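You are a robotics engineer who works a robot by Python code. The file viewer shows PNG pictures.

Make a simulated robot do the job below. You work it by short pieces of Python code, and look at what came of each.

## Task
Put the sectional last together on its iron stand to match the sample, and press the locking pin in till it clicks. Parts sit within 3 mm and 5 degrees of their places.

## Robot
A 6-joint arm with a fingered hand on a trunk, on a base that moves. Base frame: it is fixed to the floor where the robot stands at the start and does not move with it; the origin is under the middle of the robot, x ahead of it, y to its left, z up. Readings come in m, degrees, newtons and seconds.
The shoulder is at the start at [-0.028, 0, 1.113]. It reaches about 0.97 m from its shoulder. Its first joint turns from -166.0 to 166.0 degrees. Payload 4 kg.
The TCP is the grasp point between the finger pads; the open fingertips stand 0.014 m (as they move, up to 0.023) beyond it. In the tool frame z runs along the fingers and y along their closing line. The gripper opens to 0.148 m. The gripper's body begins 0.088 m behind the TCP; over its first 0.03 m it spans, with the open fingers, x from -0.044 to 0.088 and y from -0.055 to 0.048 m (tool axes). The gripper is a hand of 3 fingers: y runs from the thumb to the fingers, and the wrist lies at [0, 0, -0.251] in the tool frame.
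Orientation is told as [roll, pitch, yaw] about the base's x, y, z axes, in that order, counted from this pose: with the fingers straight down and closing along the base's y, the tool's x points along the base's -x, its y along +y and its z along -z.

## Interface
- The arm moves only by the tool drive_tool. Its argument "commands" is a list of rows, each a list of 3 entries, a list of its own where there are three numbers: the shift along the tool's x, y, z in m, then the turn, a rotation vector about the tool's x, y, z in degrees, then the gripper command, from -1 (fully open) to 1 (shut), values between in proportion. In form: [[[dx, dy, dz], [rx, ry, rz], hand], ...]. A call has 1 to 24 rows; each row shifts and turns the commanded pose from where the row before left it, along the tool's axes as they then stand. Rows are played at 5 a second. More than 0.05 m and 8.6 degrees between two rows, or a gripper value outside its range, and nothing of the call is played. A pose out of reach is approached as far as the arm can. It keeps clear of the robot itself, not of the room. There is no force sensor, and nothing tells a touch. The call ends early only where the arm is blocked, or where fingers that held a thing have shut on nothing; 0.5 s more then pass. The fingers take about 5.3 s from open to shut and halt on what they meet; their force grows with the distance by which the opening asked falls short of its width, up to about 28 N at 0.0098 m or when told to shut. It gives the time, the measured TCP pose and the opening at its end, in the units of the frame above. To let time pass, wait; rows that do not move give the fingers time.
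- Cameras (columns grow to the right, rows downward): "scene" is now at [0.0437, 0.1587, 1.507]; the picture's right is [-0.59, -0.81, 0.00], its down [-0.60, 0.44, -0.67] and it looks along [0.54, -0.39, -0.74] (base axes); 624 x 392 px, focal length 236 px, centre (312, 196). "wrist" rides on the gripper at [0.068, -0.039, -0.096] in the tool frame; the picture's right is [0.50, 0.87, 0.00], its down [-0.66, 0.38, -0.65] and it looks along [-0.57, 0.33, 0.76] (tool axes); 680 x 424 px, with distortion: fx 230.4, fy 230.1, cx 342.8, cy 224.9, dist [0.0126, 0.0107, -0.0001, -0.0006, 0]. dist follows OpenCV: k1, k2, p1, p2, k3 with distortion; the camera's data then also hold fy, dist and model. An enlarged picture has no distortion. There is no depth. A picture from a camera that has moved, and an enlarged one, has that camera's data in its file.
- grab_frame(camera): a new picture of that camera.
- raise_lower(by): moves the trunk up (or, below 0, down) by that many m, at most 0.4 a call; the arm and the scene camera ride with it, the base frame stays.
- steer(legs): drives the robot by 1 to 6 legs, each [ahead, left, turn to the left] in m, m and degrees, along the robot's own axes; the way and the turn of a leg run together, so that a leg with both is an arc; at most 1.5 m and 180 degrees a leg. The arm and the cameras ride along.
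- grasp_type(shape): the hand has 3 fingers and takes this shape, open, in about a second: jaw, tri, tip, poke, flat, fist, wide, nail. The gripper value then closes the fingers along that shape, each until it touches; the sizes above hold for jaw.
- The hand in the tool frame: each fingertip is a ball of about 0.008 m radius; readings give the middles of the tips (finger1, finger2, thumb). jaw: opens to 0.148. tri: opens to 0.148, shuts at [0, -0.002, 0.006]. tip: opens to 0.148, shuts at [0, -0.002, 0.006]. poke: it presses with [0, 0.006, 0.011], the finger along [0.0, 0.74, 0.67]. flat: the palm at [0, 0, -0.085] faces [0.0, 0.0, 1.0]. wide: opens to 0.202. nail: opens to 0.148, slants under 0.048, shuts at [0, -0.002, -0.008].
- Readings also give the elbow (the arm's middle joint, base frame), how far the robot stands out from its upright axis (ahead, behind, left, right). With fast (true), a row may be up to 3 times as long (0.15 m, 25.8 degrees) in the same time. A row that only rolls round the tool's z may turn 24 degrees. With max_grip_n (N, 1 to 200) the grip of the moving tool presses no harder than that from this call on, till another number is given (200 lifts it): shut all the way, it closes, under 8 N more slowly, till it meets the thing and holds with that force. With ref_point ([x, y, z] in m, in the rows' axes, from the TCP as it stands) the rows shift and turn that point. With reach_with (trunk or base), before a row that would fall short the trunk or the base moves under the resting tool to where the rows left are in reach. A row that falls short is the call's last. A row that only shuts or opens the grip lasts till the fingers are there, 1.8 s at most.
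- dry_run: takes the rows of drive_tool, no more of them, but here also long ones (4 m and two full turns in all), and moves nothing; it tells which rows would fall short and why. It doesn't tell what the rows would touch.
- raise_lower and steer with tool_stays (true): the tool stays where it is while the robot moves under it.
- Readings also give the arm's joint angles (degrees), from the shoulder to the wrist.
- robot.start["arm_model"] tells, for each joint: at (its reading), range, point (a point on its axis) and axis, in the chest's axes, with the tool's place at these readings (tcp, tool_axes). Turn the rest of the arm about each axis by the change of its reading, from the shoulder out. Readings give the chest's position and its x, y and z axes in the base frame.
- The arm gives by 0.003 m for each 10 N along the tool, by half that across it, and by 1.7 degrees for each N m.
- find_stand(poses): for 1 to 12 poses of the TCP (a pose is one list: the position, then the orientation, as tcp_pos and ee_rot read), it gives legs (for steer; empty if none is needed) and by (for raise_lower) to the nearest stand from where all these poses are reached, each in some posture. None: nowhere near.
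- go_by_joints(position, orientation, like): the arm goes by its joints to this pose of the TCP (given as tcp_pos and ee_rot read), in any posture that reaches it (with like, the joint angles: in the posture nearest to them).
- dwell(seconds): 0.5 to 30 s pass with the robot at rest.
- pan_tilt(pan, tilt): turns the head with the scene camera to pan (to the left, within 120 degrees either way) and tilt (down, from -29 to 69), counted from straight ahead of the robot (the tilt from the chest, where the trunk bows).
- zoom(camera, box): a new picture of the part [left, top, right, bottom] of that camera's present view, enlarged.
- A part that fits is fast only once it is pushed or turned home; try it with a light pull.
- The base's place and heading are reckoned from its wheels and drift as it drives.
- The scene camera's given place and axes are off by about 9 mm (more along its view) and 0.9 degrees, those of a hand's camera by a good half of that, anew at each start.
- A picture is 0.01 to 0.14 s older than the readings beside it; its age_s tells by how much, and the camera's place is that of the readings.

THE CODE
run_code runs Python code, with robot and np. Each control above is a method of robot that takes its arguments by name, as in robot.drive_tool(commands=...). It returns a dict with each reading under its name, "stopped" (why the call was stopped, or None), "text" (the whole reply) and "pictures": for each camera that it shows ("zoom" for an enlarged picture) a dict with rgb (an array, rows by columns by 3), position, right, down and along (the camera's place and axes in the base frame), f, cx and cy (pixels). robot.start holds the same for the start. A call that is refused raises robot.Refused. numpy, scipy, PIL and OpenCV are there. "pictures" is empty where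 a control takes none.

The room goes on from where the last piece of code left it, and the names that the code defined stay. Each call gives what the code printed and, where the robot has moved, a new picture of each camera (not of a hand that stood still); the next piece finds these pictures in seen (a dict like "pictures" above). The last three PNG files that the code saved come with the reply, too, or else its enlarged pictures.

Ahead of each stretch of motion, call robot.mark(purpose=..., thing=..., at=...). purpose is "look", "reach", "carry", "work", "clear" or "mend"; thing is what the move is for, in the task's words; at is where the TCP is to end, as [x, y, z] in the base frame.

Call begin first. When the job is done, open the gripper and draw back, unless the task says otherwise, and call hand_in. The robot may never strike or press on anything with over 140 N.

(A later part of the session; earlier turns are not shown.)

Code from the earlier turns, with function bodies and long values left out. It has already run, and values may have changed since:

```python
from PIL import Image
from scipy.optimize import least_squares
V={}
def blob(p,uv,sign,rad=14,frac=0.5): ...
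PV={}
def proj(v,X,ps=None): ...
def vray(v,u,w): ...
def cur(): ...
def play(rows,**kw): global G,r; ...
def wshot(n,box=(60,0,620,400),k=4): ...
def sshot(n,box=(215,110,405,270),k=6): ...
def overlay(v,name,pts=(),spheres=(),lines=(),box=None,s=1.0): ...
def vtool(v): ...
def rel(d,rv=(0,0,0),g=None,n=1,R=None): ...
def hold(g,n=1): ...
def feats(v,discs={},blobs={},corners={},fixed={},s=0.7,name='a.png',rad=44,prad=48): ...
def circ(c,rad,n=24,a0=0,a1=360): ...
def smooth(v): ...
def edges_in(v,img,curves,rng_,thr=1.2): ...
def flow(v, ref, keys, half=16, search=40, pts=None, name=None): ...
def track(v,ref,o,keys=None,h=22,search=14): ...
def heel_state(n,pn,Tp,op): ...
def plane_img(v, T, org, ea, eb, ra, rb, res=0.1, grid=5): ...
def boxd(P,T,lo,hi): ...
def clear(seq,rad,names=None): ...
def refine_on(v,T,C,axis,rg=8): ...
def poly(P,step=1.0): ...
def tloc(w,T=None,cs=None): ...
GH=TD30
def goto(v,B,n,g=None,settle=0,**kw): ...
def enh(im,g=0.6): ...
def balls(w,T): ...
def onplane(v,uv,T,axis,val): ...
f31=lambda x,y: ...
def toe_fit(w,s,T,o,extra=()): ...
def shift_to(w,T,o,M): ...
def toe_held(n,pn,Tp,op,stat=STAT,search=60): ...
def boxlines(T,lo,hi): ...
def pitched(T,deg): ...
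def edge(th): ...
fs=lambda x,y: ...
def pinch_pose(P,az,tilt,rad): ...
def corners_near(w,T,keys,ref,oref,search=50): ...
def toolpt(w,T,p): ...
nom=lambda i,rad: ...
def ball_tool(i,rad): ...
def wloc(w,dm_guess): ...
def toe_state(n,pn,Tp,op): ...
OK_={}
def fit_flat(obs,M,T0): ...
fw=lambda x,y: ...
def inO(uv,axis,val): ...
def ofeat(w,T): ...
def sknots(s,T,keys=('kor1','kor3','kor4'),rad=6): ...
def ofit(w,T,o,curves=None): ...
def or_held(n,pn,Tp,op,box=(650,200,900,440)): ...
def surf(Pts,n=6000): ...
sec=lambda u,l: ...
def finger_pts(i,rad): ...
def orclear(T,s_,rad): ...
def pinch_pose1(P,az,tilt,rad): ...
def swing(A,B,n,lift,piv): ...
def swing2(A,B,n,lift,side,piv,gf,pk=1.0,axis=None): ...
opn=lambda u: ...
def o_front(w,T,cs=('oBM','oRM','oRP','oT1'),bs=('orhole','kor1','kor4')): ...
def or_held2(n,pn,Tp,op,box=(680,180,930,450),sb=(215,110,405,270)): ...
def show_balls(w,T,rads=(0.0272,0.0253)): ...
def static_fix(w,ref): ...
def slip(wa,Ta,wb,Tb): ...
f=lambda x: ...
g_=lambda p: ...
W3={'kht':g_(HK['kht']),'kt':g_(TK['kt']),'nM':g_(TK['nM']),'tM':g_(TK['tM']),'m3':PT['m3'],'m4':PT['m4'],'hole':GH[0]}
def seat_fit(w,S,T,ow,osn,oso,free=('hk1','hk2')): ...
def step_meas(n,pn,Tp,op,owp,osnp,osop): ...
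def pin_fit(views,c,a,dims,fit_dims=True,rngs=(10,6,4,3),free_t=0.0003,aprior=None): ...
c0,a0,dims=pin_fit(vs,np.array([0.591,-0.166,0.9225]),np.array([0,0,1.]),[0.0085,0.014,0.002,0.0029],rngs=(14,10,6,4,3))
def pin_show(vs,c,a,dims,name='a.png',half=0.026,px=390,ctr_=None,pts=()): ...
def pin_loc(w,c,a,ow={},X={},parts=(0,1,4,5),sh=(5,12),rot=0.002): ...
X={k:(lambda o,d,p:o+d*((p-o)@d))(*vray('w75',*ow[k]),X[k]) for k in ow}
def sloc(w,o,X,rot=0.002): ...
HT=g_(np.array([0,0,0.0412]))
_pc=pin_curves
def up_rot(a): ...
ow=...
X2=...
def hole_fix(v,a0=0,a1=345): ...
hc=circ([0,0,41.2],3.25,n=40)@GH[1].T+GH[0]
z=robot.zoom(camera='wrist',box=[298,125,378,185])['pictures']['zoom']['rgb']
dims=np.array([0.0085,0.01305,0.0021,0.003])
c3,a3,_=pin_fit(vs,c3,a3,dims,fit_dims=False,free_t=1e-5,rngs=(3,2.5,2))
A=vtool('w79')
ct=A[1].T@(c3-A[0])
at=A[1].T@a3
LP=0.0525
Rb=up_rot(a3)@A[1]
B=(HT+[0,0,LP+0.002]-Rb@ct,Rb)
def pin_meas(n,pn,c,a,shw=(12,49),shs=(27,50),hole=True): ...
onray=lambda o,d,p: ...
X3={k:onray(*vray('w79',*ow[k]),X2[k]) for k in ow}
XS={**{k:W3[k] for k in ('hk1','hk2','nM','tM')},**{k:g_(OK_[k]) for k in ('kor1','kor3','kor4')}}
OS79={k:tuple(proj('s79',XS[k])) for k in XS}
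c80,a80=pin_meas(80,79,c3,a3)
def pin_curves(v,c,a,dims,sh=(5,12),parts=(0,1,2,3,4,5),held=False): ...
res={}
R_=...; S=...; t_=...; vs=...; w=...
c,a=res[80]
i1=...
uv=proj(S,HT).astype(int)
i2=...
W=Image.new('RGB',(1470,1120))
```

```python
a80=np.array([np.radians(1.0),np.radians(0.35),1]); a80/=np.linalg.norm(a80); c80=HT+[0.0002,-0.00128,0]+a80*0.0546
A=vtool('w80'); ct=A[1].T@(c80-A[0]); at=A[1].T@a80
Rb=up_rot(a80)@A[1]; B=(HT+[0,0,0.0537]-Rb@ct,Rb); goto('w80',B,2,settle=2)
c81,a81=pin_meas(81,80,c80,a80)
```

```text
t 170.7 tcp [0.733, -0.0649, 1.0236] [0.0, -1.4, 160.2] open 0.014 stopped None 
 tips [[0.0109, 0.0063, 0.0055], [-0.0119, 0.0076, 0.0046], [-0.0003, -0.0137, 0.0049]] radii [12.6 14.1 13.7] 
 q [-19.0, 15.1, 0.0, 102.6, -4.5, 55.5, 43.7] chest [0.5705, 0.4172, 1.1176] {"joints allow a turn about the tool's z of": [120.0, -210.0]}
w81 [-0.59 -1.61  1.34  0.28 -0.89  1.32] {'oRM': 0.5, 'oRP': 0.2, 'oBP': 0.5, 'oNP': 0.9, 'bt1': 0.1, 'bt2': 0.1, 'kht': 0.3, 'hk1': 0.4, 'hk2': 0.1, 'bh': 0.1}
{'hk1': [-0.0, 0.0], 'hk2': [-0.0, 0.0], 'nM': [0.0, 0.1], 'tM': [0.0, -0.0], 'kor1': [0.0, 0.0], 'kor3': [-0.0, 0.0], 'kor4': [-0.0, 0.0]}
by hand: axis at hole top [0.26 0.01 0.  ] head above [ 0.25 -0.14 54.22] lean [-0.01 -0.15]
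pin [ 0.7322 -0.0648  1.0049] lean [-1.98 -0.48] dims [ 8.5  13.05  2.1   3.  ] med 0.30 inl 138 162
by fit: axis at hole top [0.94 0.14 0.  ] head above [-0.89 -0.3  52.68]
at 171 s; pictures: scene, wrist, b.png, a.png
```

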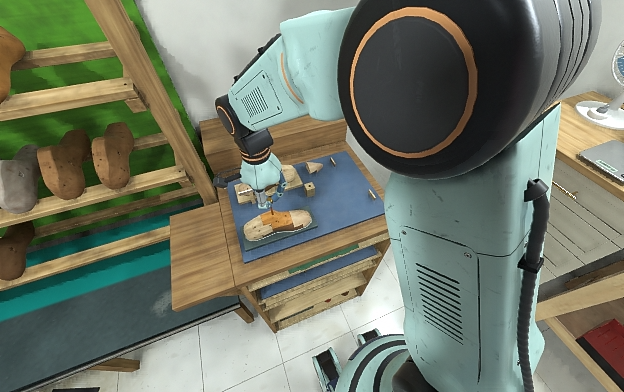

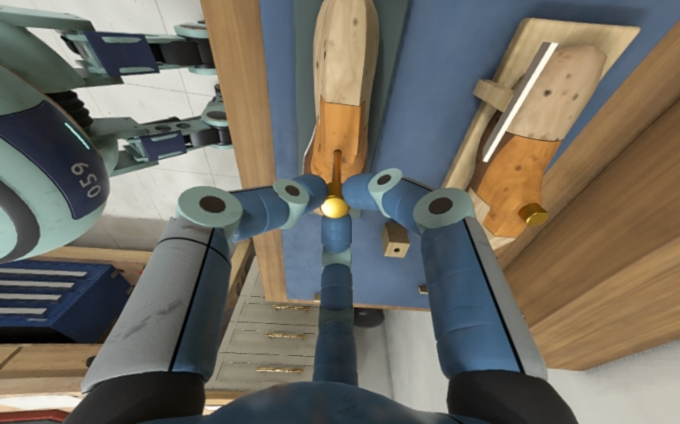

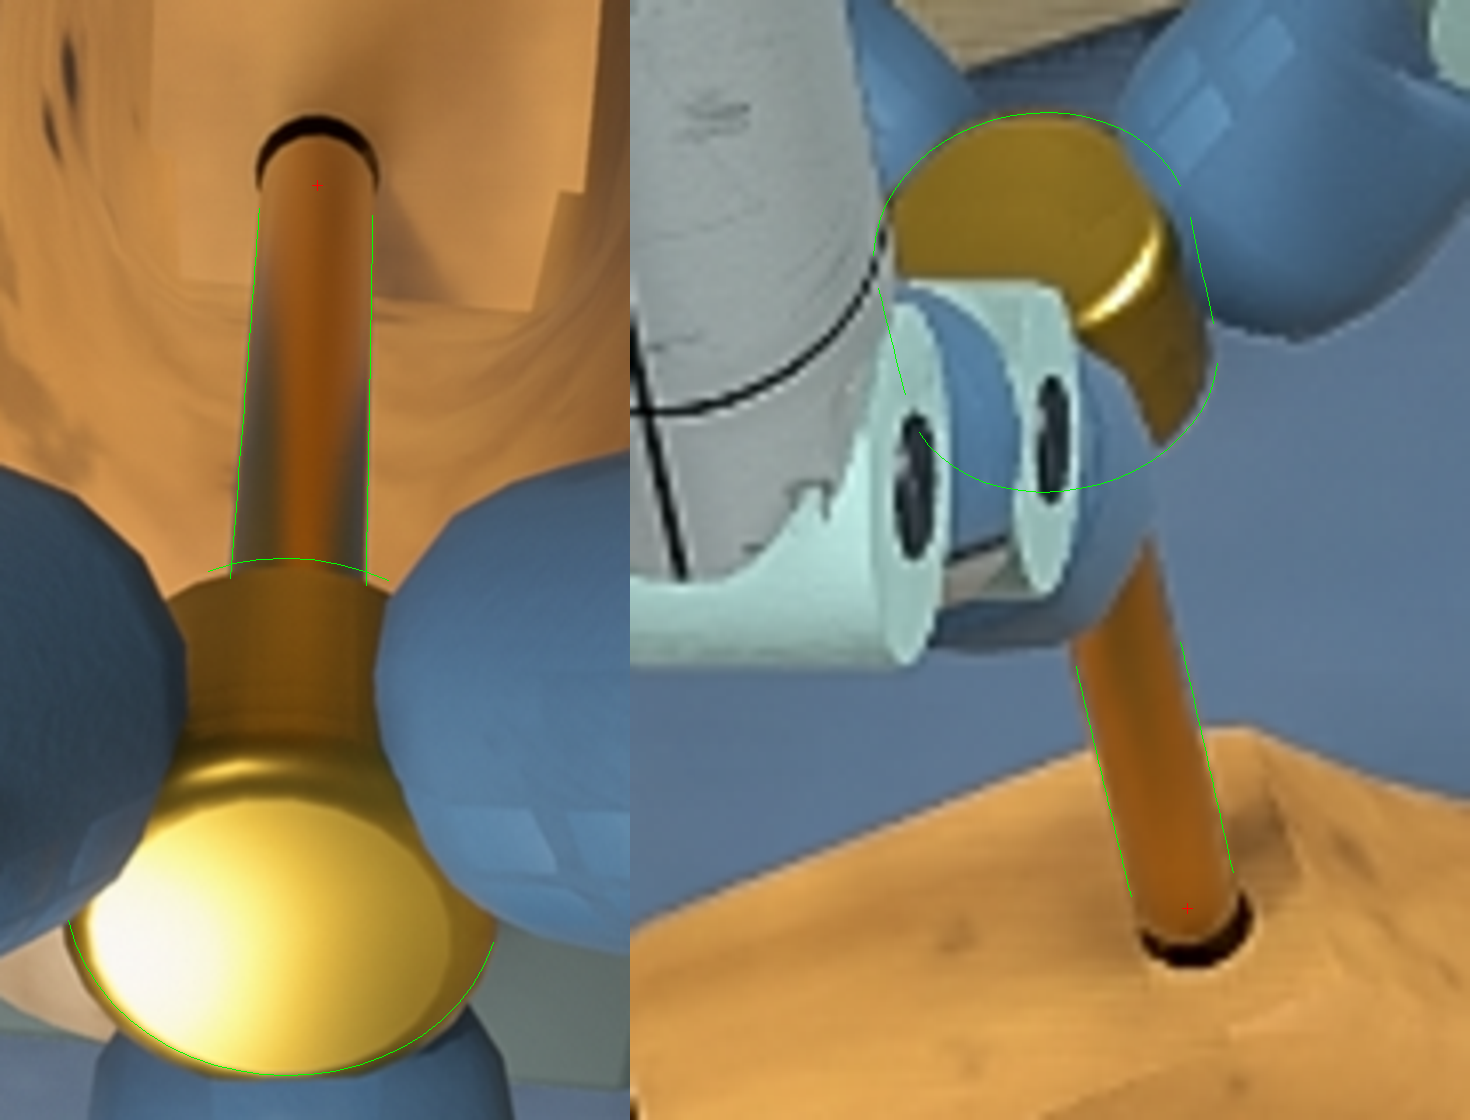

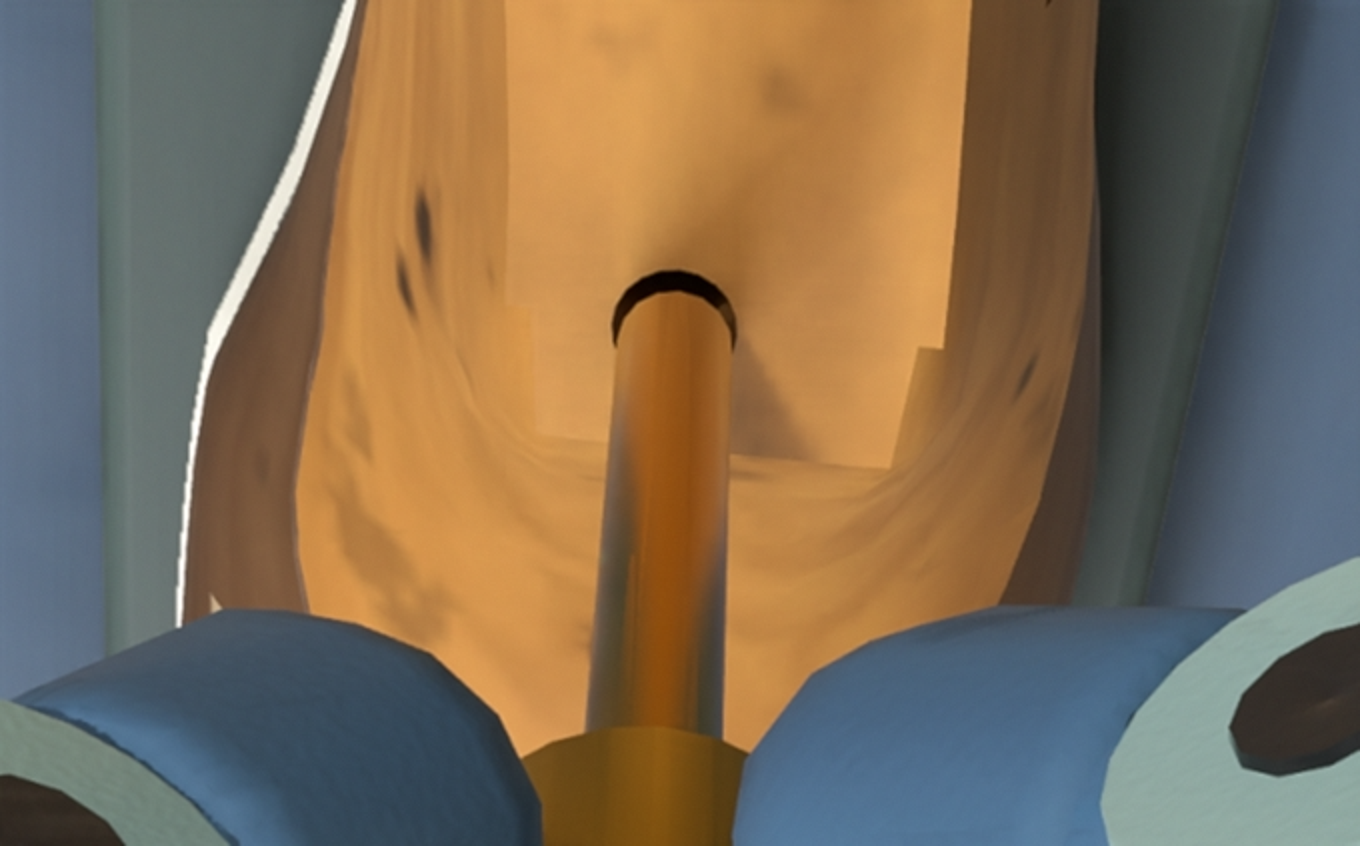

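```python
play(rel([-0.00025,0,-0.001])+rel([0,0,-0.0045],n=3)+rel([0,0,-0.0125],n=4))
c82,a82=pin_meas(82,81,c81,a81,shw=(12,34),shs=(26,34))
```

```text
t 172.6 tcp [0.7337, -0.0636, 1.0034] [0.0, -1.4, 160.2] open 0.014 stopped None 
 tips [[0.0109, 0.0063, 0.0055], [-0.0119, 0.0076, 0.0046], [-0.0003, -0.0137, 0.0049]] radii [12.6 14.1 13.7] 
 q [-18.9, 16.4, 0.0, 104.0, -4.7, 52.9, 43.8] chest [0.5705, 0.4171, 1.1176] {"joints allow a turn about the tool's z of": [120.0, -210.0]}
w82 [-0.42  1.59 -0.45 -0.54  0.52  0.3 ] {'oRM': 0.8, 'oRP': 0.4, 'oBP': 0.9, 'oNP': 1.4, 'bt1': 0.2, 'bt2': 0.3, 'kht': 0.9, 'hk1': 1.2, 'hk2': 0.6, 'bh': 0.2}
{'hk1': [0.1, 0.1], 'hk2': [0.1, 0.1], 'nM': [0.1, 0.1], 'tM': [0.0, -0.0], 'kor1': [0.1, 0.0], 'kor3': [0.1, 0.1], 'kor4': [0.1, 0.1]}
by hand: axis at hole top [-0.25  0.39  0.  ] head above [-0.21  0.23 35.44] lean [ 0.07 -0.26]
pin [ 0.7317 -0.0645  0.9859] lean [-2.86 -0.79] dims [ 8.5  13.05  2.1   3.  ] med 0.32 inl 90 102
by fit: axis at hole top [0.29 0.49 0.  ] head above [-1.39  0.02 33.72]
at 173 s; pictures: scene, wrist, b.png, a.png
```

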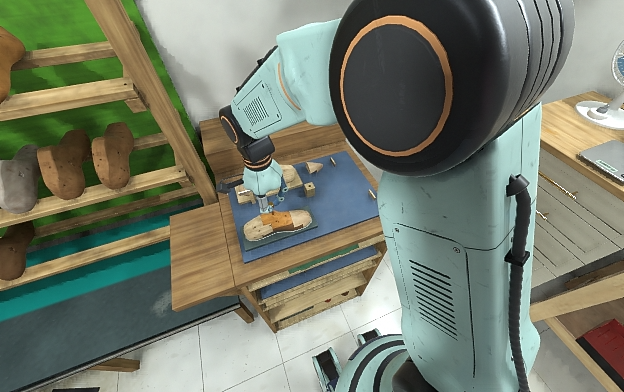

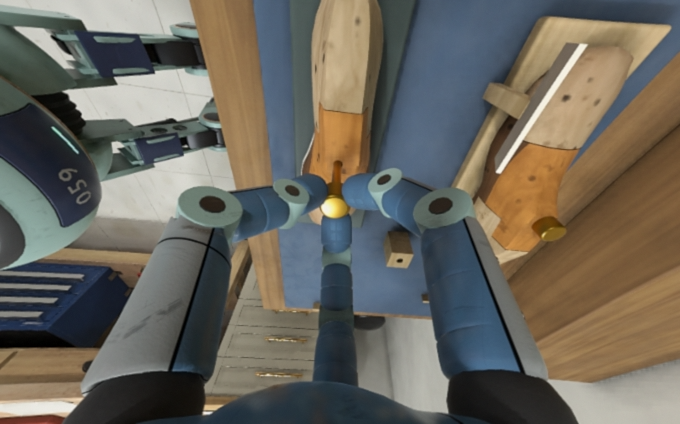

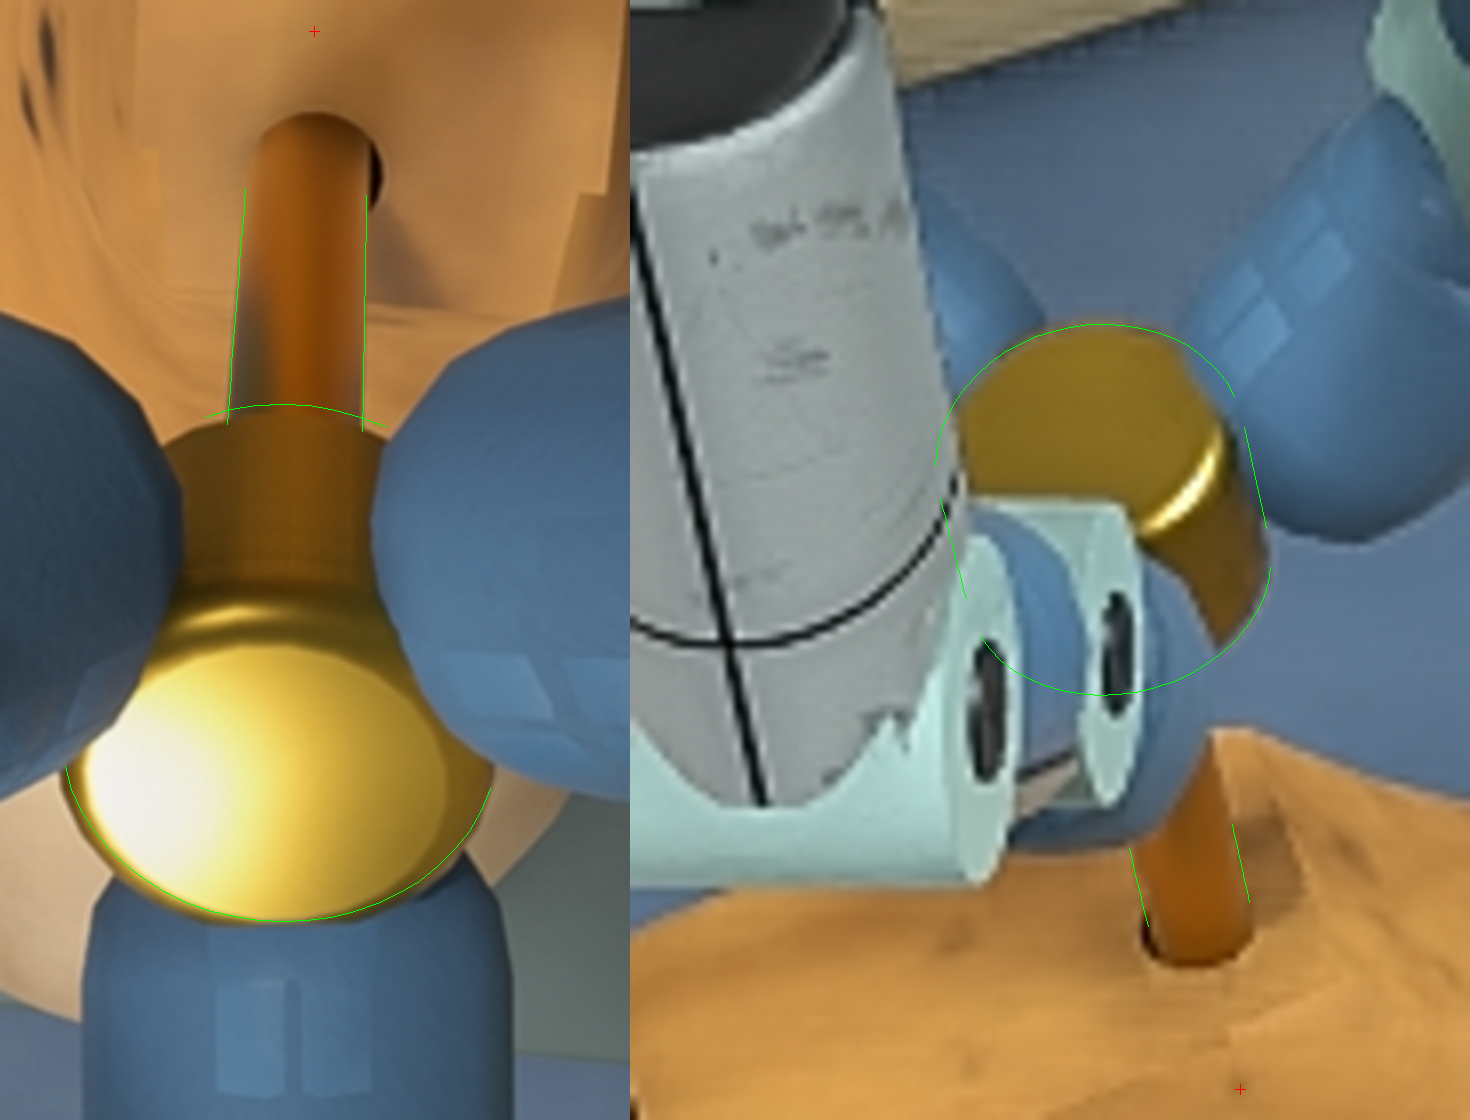

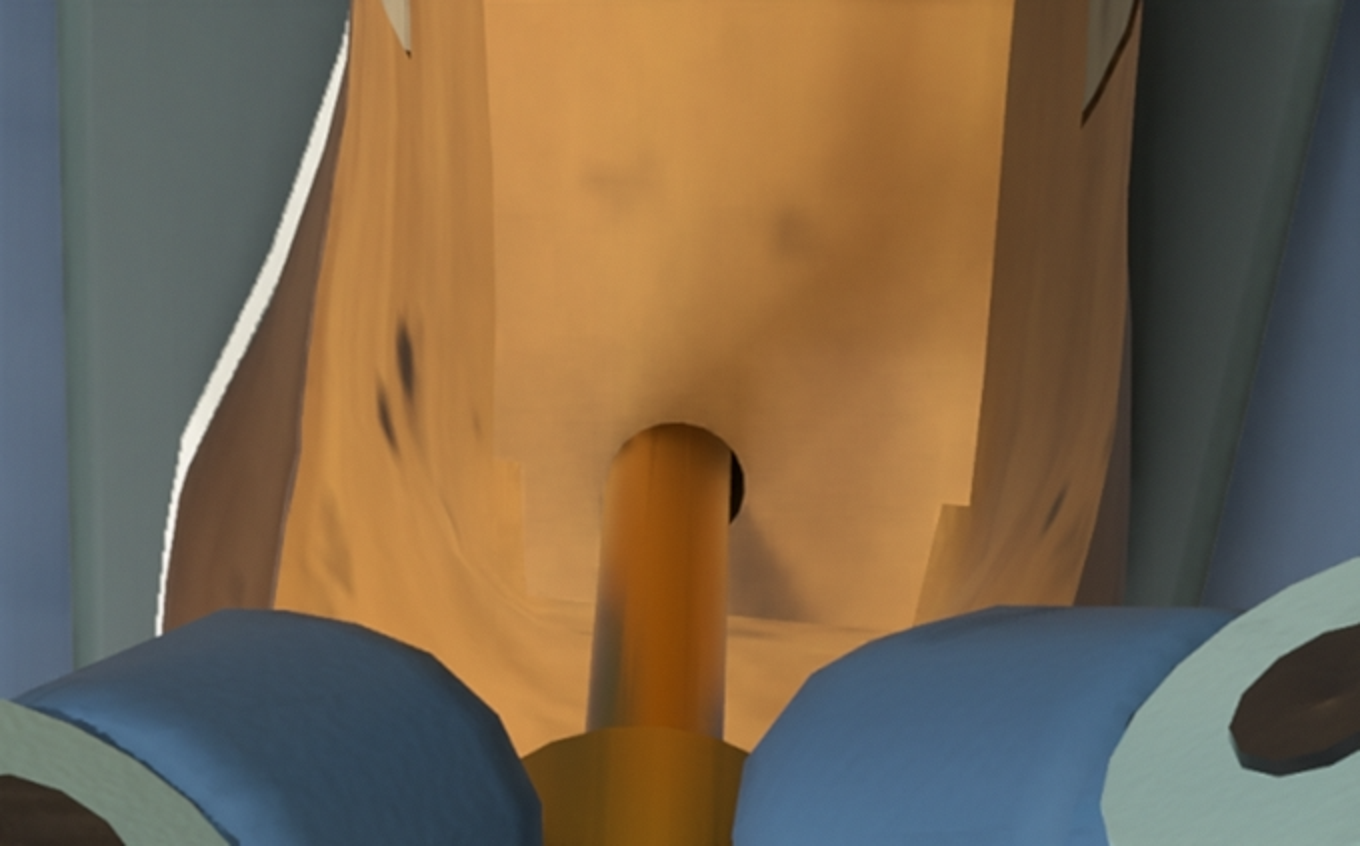

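```python
play(rel([0.0001,-0.0005,-0.0035],rv=(-0.2,0,0))+rel([0,0,-0.018],n=4)+rel([0,0,-0.0055],n=3))
c83,a83=pin_meas(83,82,c82,a82,shw=(5,8),shs=(5,8))
```

```text
t 174.7 tcp [0.7332, -0.0653, 0.9811] [0.1, -1.3, 160.2] open 0.0153 stopped None 
 tips [[0.0109, 0.0063, 0.0055], [-0.0112, 0.0059, 0.0048], [-0.0003, -0.0137, 0.0049]] radii [12.6 12.7 13.7] 
 q [-18.7, 18.5, 0.0, 105.2, -4.8, 49.4, 43.9] chest [0.5703, 0.4177, 1.1176] {"joints allow a turn about the tool's z of": [120.0, -210.0]}
w83 [ 0.15  0.78 -0.   -0.62  1.76  0.86] {'oRM': 1.0, 'oRP': 0.6, 'oBP': 1.0, 'oNP': 3.2, 'bt1': 0.3, 'bt2': 0.3, 'kht': 0.7, 'hk1': 2.1, 'hk2': 1.0, 'bh': 0.4}
{'hk1': [-0.5, -0.4], 'hk2': [-0.5, -0.4], 'nM': [-0.6, -0.2], 'tM': [-0.4, -0.3], 'kor1': [-0.3, -0.1], 'kor3': [-0.5, -0.2], 'kor4': [-0.6, -0.2]}
by hand: axis at hole top [-0.11 -0.27  0.  ] head above [-0.11 -0.3  12.16] lean [-0.01 -0.12]
pin [ 0.7323 -0.0648  0.9645] lean [2.27 0.09] dims [ 8.5  13.05  2.1   3.  ] med 0.41 inl 54 65
by fit: axis at hole top [-1.32 -0.34  0.  ] head above [-0.83 -0.32 12.37]
at 175 s; pictures: scene, wrist, b.png, a.png
```

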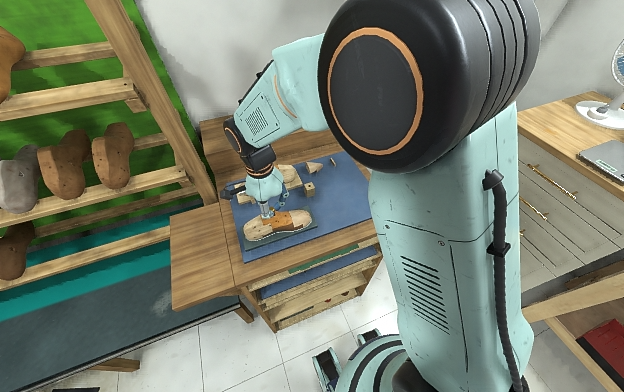

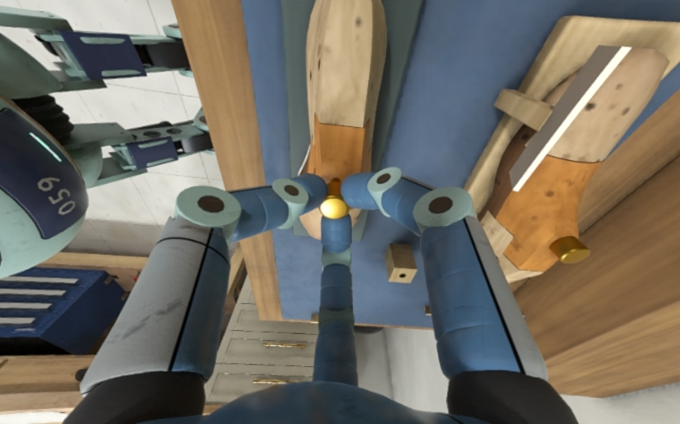

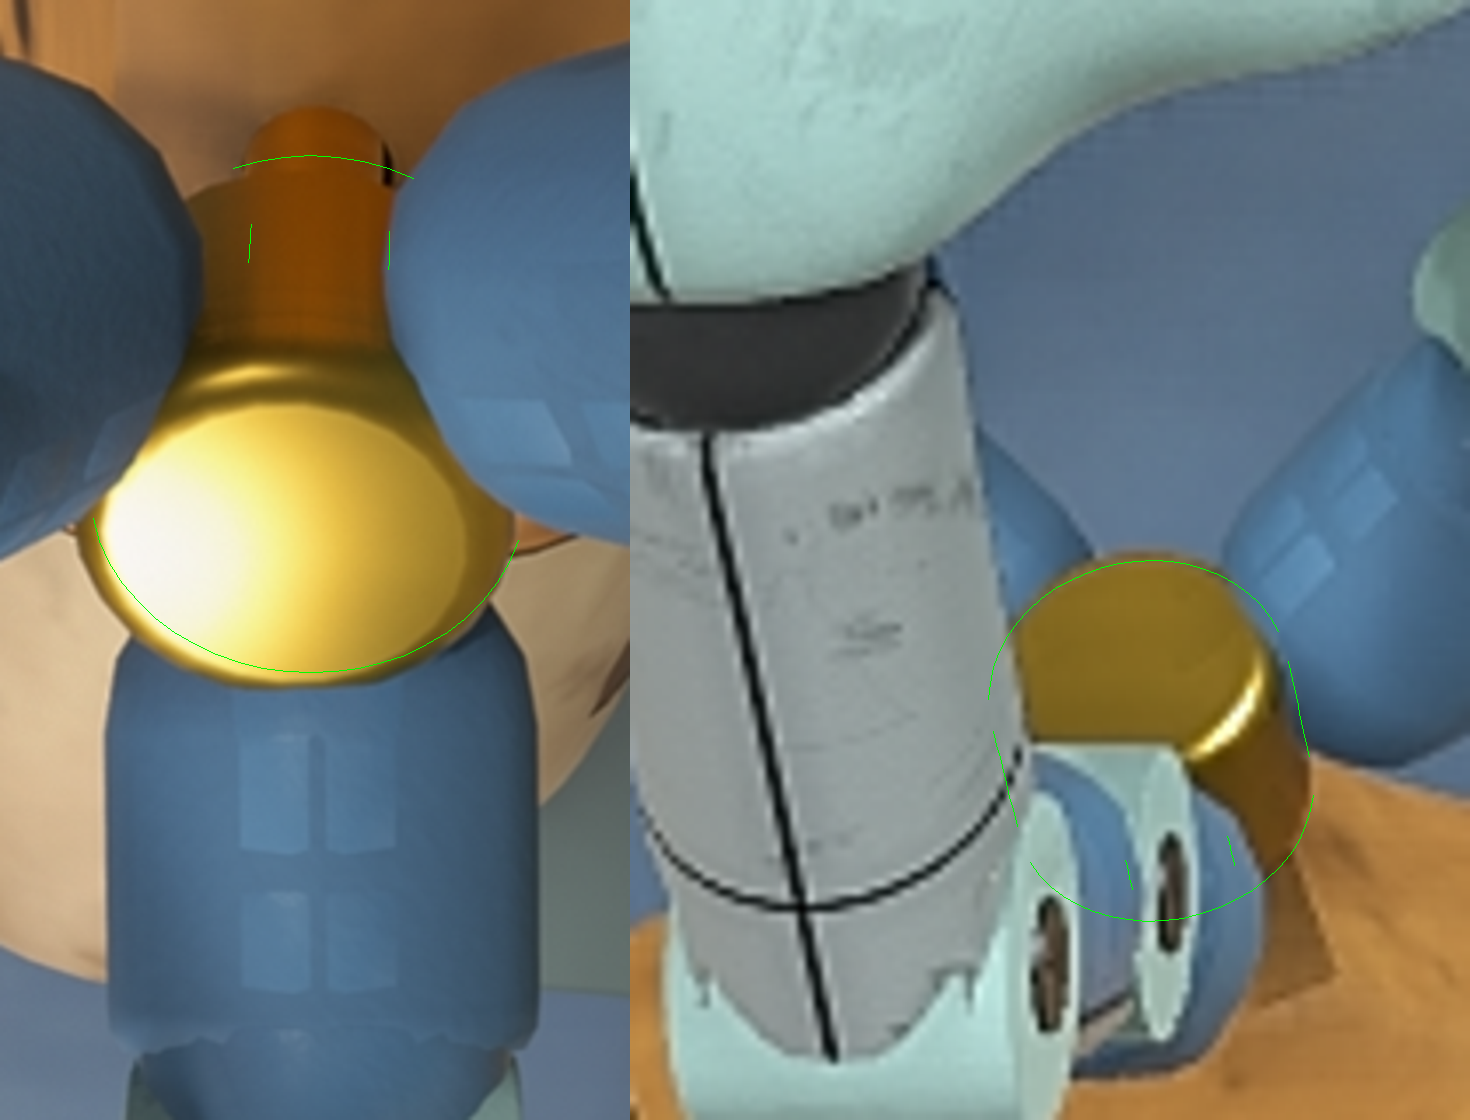

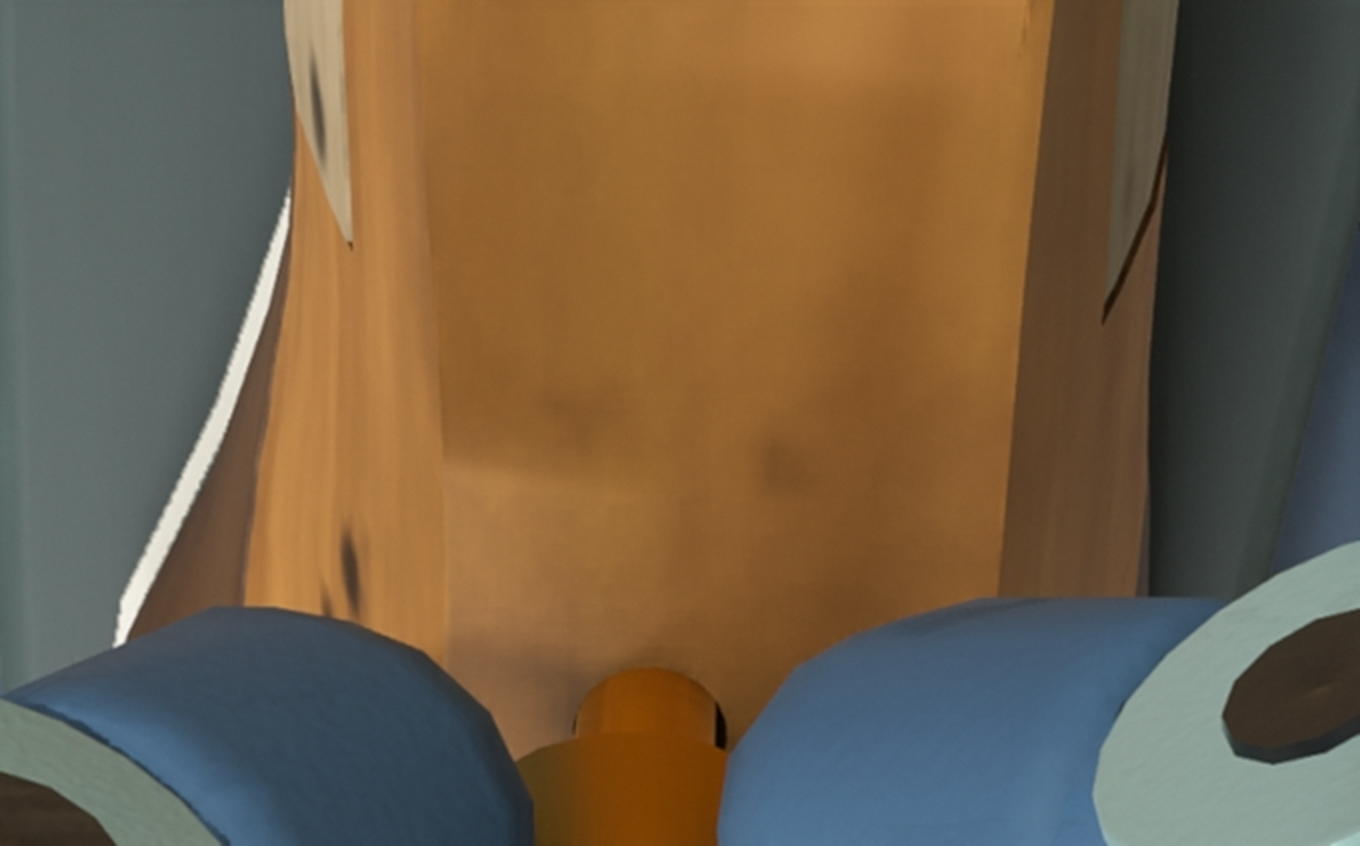

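```python
robot.mark(purpose='work',thing='locking pin',at=[float(a) for a in cur()[0]-[0,0,0.0124]])
play(hold(1.0,1)+rel([0,0,-0.003],n=3),max_grip_n=28)
zc=35.44-27-3
def pin_look(n,pn,name='b.png'):
    w,S,wp,Sp='w%d'%n,'s%d'%n,'w%d'%pn,'s%d'%pn; wshot(w); PV[w]=PV[wp].copy(); sshot(S,(215,150,330,270)); PV[S]=PV[Sp].copy()
    o=flow(w,wp,list(X3),pts=X3,search=36); sloc(w,o,X3)
    os_=track(S,'s79',OS79,h=8,search=5); f=lambda x:np.concatenate([proj(S,XS[k]+np.r_[x,0])-os_[k] for k in os_]); x=least_squares(f,np.zeros(2),x_scale=1e-3,loss='soft_l1',f_scale=0.3).x; PV[S][:2]-=x
    t_,R_=vtool(w); c=t_+R_@ct; a=R_@at; print('by hand: head above',np.round((c-HT)*1e3,2),'lean',np.round(np.degrees(a[:2]),2))
    uv=proj(w,c).astype(int); i1=overlay(w,name,lines=pin_curves(w,c,a,dims,parts=(4,5),held=True),box=(uv[0]-90,uv[1]-140,uv[0]+90,uv[1]+180),s=3.5)
    uv=proj(S,HT).astype(int); i2=overlay(S,name,lines=pin_curves(S,c,a,dims,parts=(0,4,5),held=True),box=(uv[0]-60,uv[1]-80,uv[0]+45,uv[1]+60),s=8)
    W=Image.new('RGB',(1470,1120)); W.paste(i1,(0,0)); W.paste(i2,(630,0)); W.save(name); return c,a
c84,a84=pin_look(84,83); print('commanded head height',zc)
```

```text
t 175.6 tcp [0.7324, -0.0663, 0.9789] [0.1, -1.3, 160.2] open 0.0153 stopped None 
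 tips [[0.0104, 0.0059, 0.0042], [-0.0112, 0.0059, 0.0048], [0.0, -0.0124, 0.0056]] radii [12.  12.7 12.4] 
 q [-18.7, 18.7, 0.0, 105.3, -4.9, 49.2, 43.9] chest [0.5698, 0.417, 1.1182] {"joints allow a turn about the tool's z of": [120.0, -210.0]}
w84 [ 0.34 -0.69  0.09  0.98  0.27 -1.33] {'oRM': 0.5, 'oRP': 0.3, 'oBP': 0.2, 'oNP': 0.3, 'bt1': 0.1, 'bt2': 0.2, 'kht': 0.3, 'hk1': 0.9, 'hk2': 0.4, 'bh': 0.1}
{'hk1': [-0.5, -0.4], 'hk2': [-0.5, -0.3], 'nM': [-0.7, -0.2], 'tM': [-0.5, -0.3], 'kor1': [-0.3, -0.2], 'kor3': [-0.6, -0.2], 'kor4': [-0.6, -0.3]}
by hand: head above [ 0.07 -0.16  9.63] lean [-0.02 -0.1 ]
commanded head height 5.439999999999998
at 176 s; pictures: scene, wrist, b.png
```

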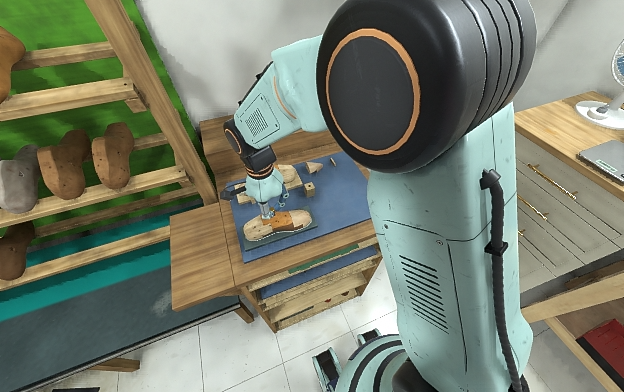

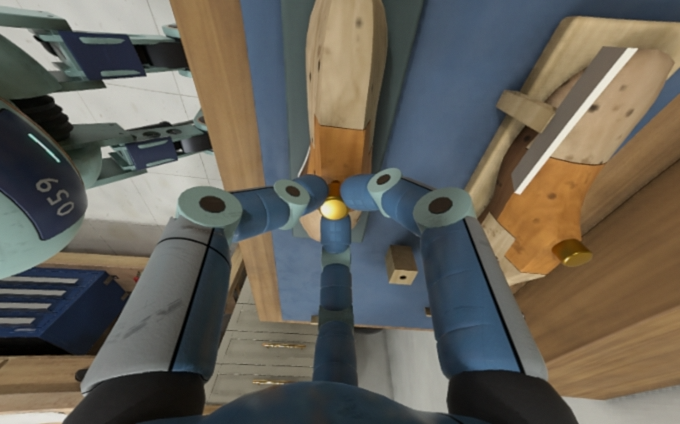

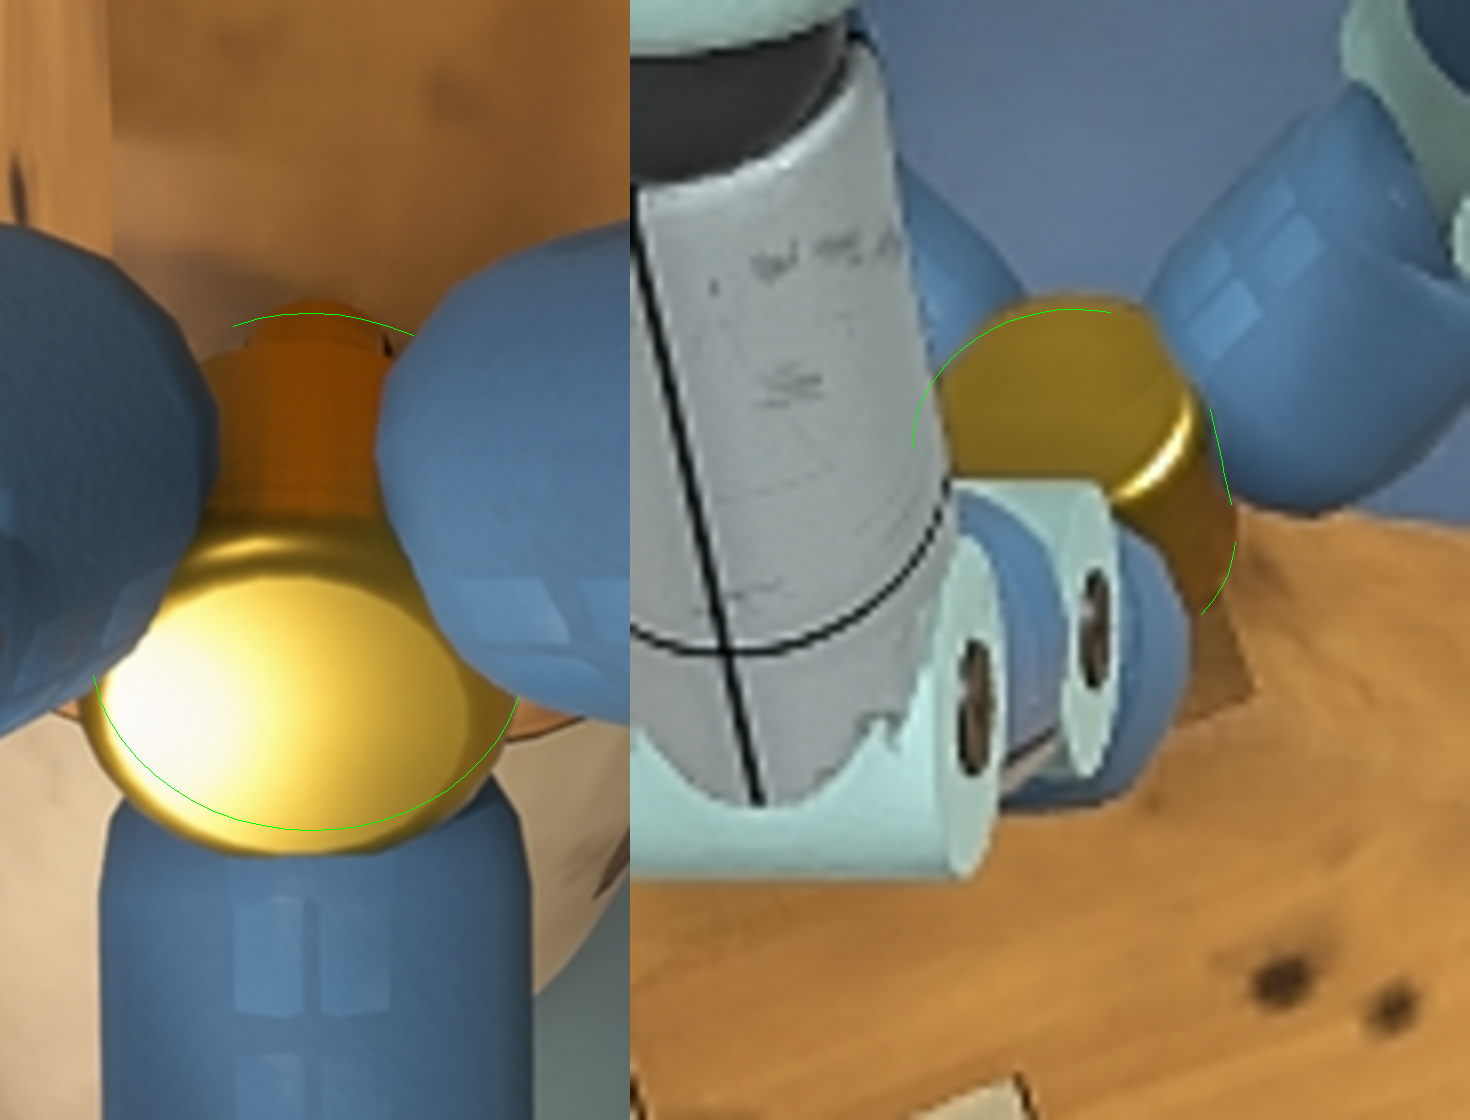

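```python
play(rel([0,0,-0.0105],n=7)); zc-=10.5
c85,a85=pin_look(85,84); print('commanded head height',zc)
```

```text
t 177.3 tcp [0.7344, -0.0652, 0.9672] [0.1, -1.4, 160.2] open 0.0153 stopped None 
 tips [[0.0104, 0.0059, 0.0042], [-0.0112, 0.0059, 0.0048], [0.0, -0.0124, 0.0056]] radii [12.  12.7 12.4] 
 q [-18.6, 19.6, 0.0, 105.8, -5.0, 47.7, 44.0] chest [0.5698, 0.417, 1.1182] {"joints allow a turn about the tool's z of": [120.0, -210.0]}
w85 [ 0.37  0.07 -0.09 -0.21  0.94  1.09] {'oRM': 0.7, 'oRP': 0.2, 'oBP': 1.2, 'oNP': 1.8, 'bt1': 0.2, 'bt2': 0.2, 'kht': 0.7, 'hk1': 0.2, 'hk2': 1.5, 'bh': 0.4}
{'hk1': [-0.4, -0.5], 'hk2': [-0.5, -0.3], 'nM': [-0.5, -0.3], 'tM': [-0.3, -0.5], 'kor1': [-0.1, -0.7], 'kor3': [0.2, -0.8], 'kor4': [0.2, -0.7]}
by hand: head above [ 0.02 -0.26 -0.99] lean [ 0.04 -0.13]
commanded head height -5.060000000000002
at 177 s; pictures: scene, wrist, b.png
```

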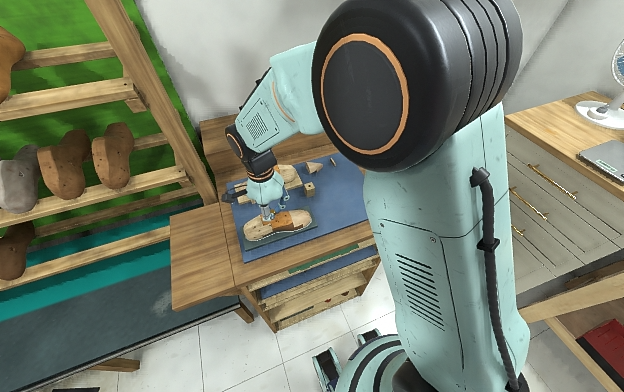

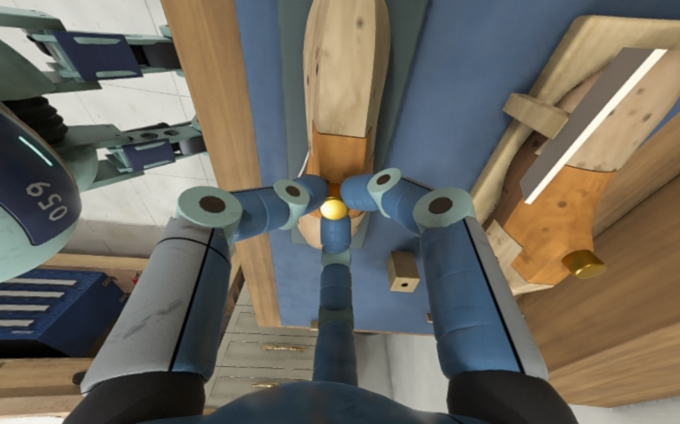

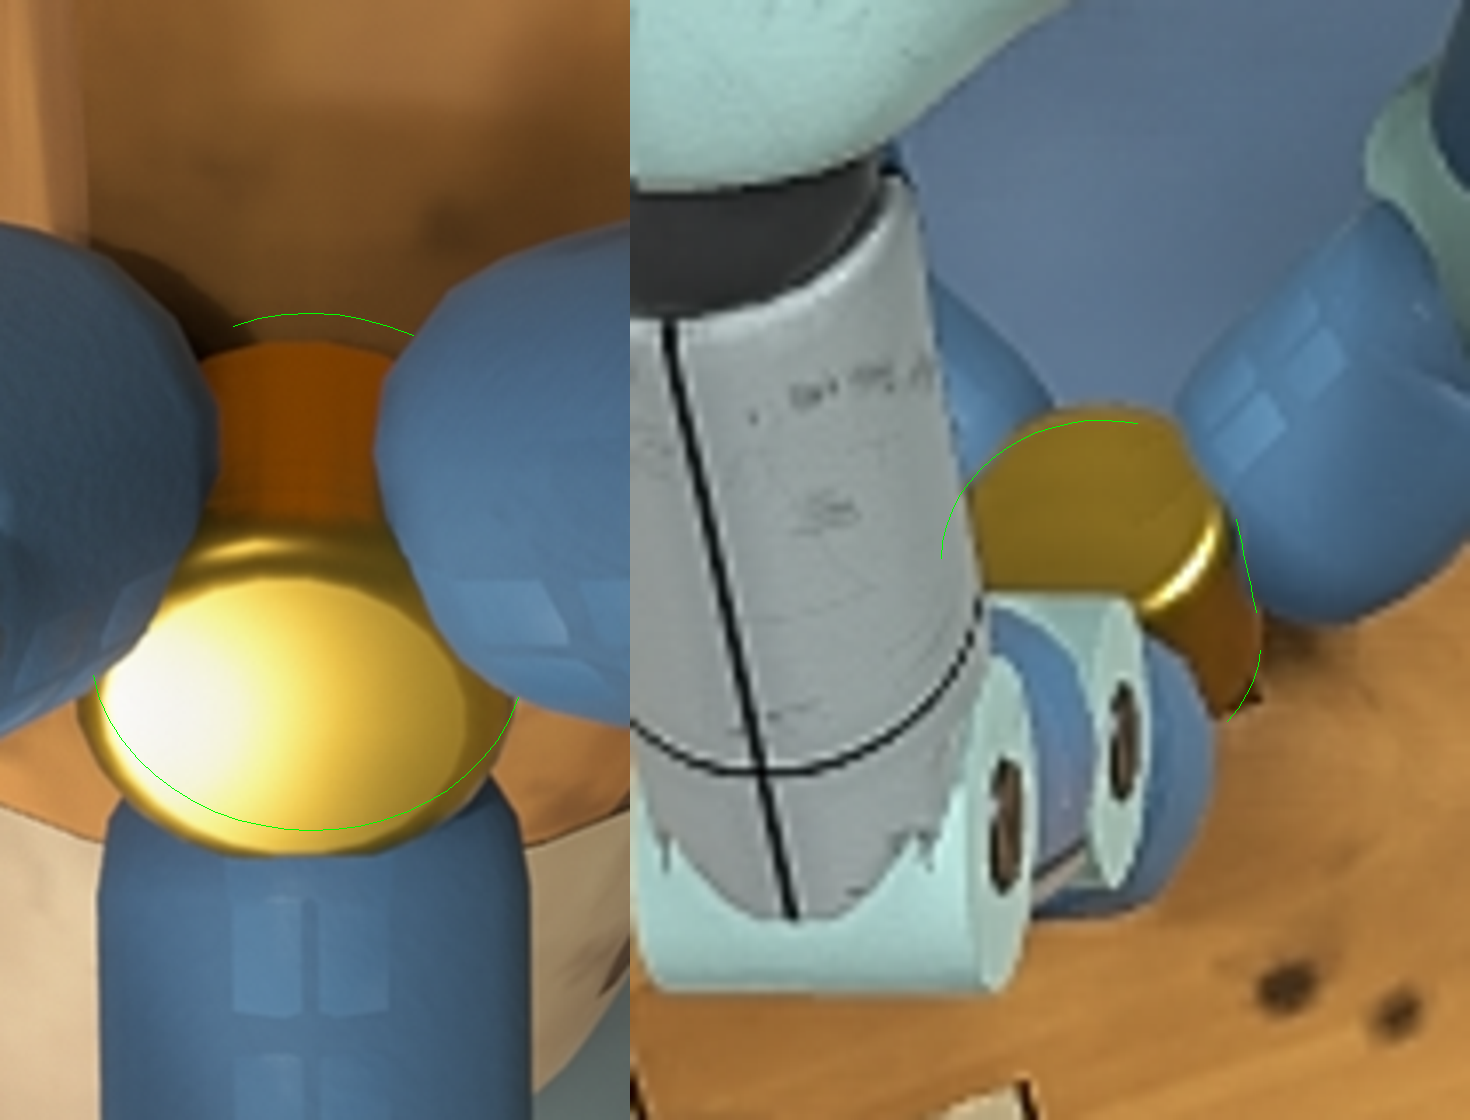

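```python
play(rel([0,0,-0.003],n=3)); zc-=3
c86,a86=pin_look(86,85); print('commanded head height',zc)
def head_height(n,z0):
    out=[]
    for v,kw in (('w%d'%n,dict(parts=(4,5),held=True)),('s%d'%n,dict(parts=(5,),held=True))):
        img=smooth(v); x=np.array([z0*1e-3,0.]); P=lambda x:HT+[0,x[1]*(v[0]=='w'),x[0]]+np.array([x[1]*(v[0]=='s'),0,0])
        for rg in (6,4,3):
            D=edges_in(v,img,pin_curves(v,P(x),np.array([0,0,1.]),dims,**kw),rg if v[0]=='w' else 2.5)
            def f(x):
                C=pin_curves(v,P(x),np.array([0,0,1.]),dims,**kw); return np.r_[((proj(v,np.array([C[p][q] for p,q,_,_ in D]))-np.array([e[2] for e in D]))*np.array([e[3] for e in D])).sum(1),x[1]/0.0005]
            x=least_squares(f,x,x_scale=1e-3,loss='cauchy',f_scale=0.7).x
        out.append(np.round(x*1e3,2).tolist())
    print(n,'head height (wrist, scene)',out)
head_height(83,13); head_height(84,11.3); head_height(85,0.8); head_height(86,0.3)
```

```text
t 178.0 tcp [0.7345, -0.0652, 0.9668] [0.3, -1.2, 160.2] open 0.0159 stopped None 
 tips [[0.0104, 0.0059, 0.0042], [-0.0116, 0.0062, 0.0049], [0.0001, -0.0126, 0.004]] radii [12.  13.2 12.6] 
 q [-18.6, 19.7, 0.0, 105.9, -5.0, 47.5, 44.0] chest [0.5696, 0.4173, 1.1182] {"joints allow a turn about the tool's z of": [120.0, -210.0]}
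w86 [ 0.64  0.32  0.26  0.46 -0.5   1.07] {'oRM': 0.5, 'oRP': 0.5, 'oBP': 1.0, 'oNP': 1.2, 'bt1': 0.2, 'bt2': 0.3, 'kht': 1.3, 'hk1': 0.2, 'hk2': 0.7, 'bh': 0.1}
{'hk1': [-0.5, -0.5], 'hk2': [-0.6, -0.5], 'nM': [-0.9, -0.6], 'tM': [-0.9, -0.8], 'kor1': [-0.5, -0.7], 'kor3': [-0.2, -1.0], 'kor4': [-0.2, -0.9]}
by hand: head above [ 0.06 -0.27 -1.46] lean [-0.01  0.02]
commanded head height -8.060000000000002
83 head height (wrist, scene) [[13.15, -0.35], [13.05, -0.68]]
84 head height (wrist, scene) [[11.16, -0.27], [10.71, -1.03]]
85 head height (wrist, scene) [[0.69, -0.35], [0.21, -1.05]]
86 head height (wrist, scene) [[0.41, -0.57], [0.34, -1.19]]
at 178 s; pictures: scene, wrist, b.png
```

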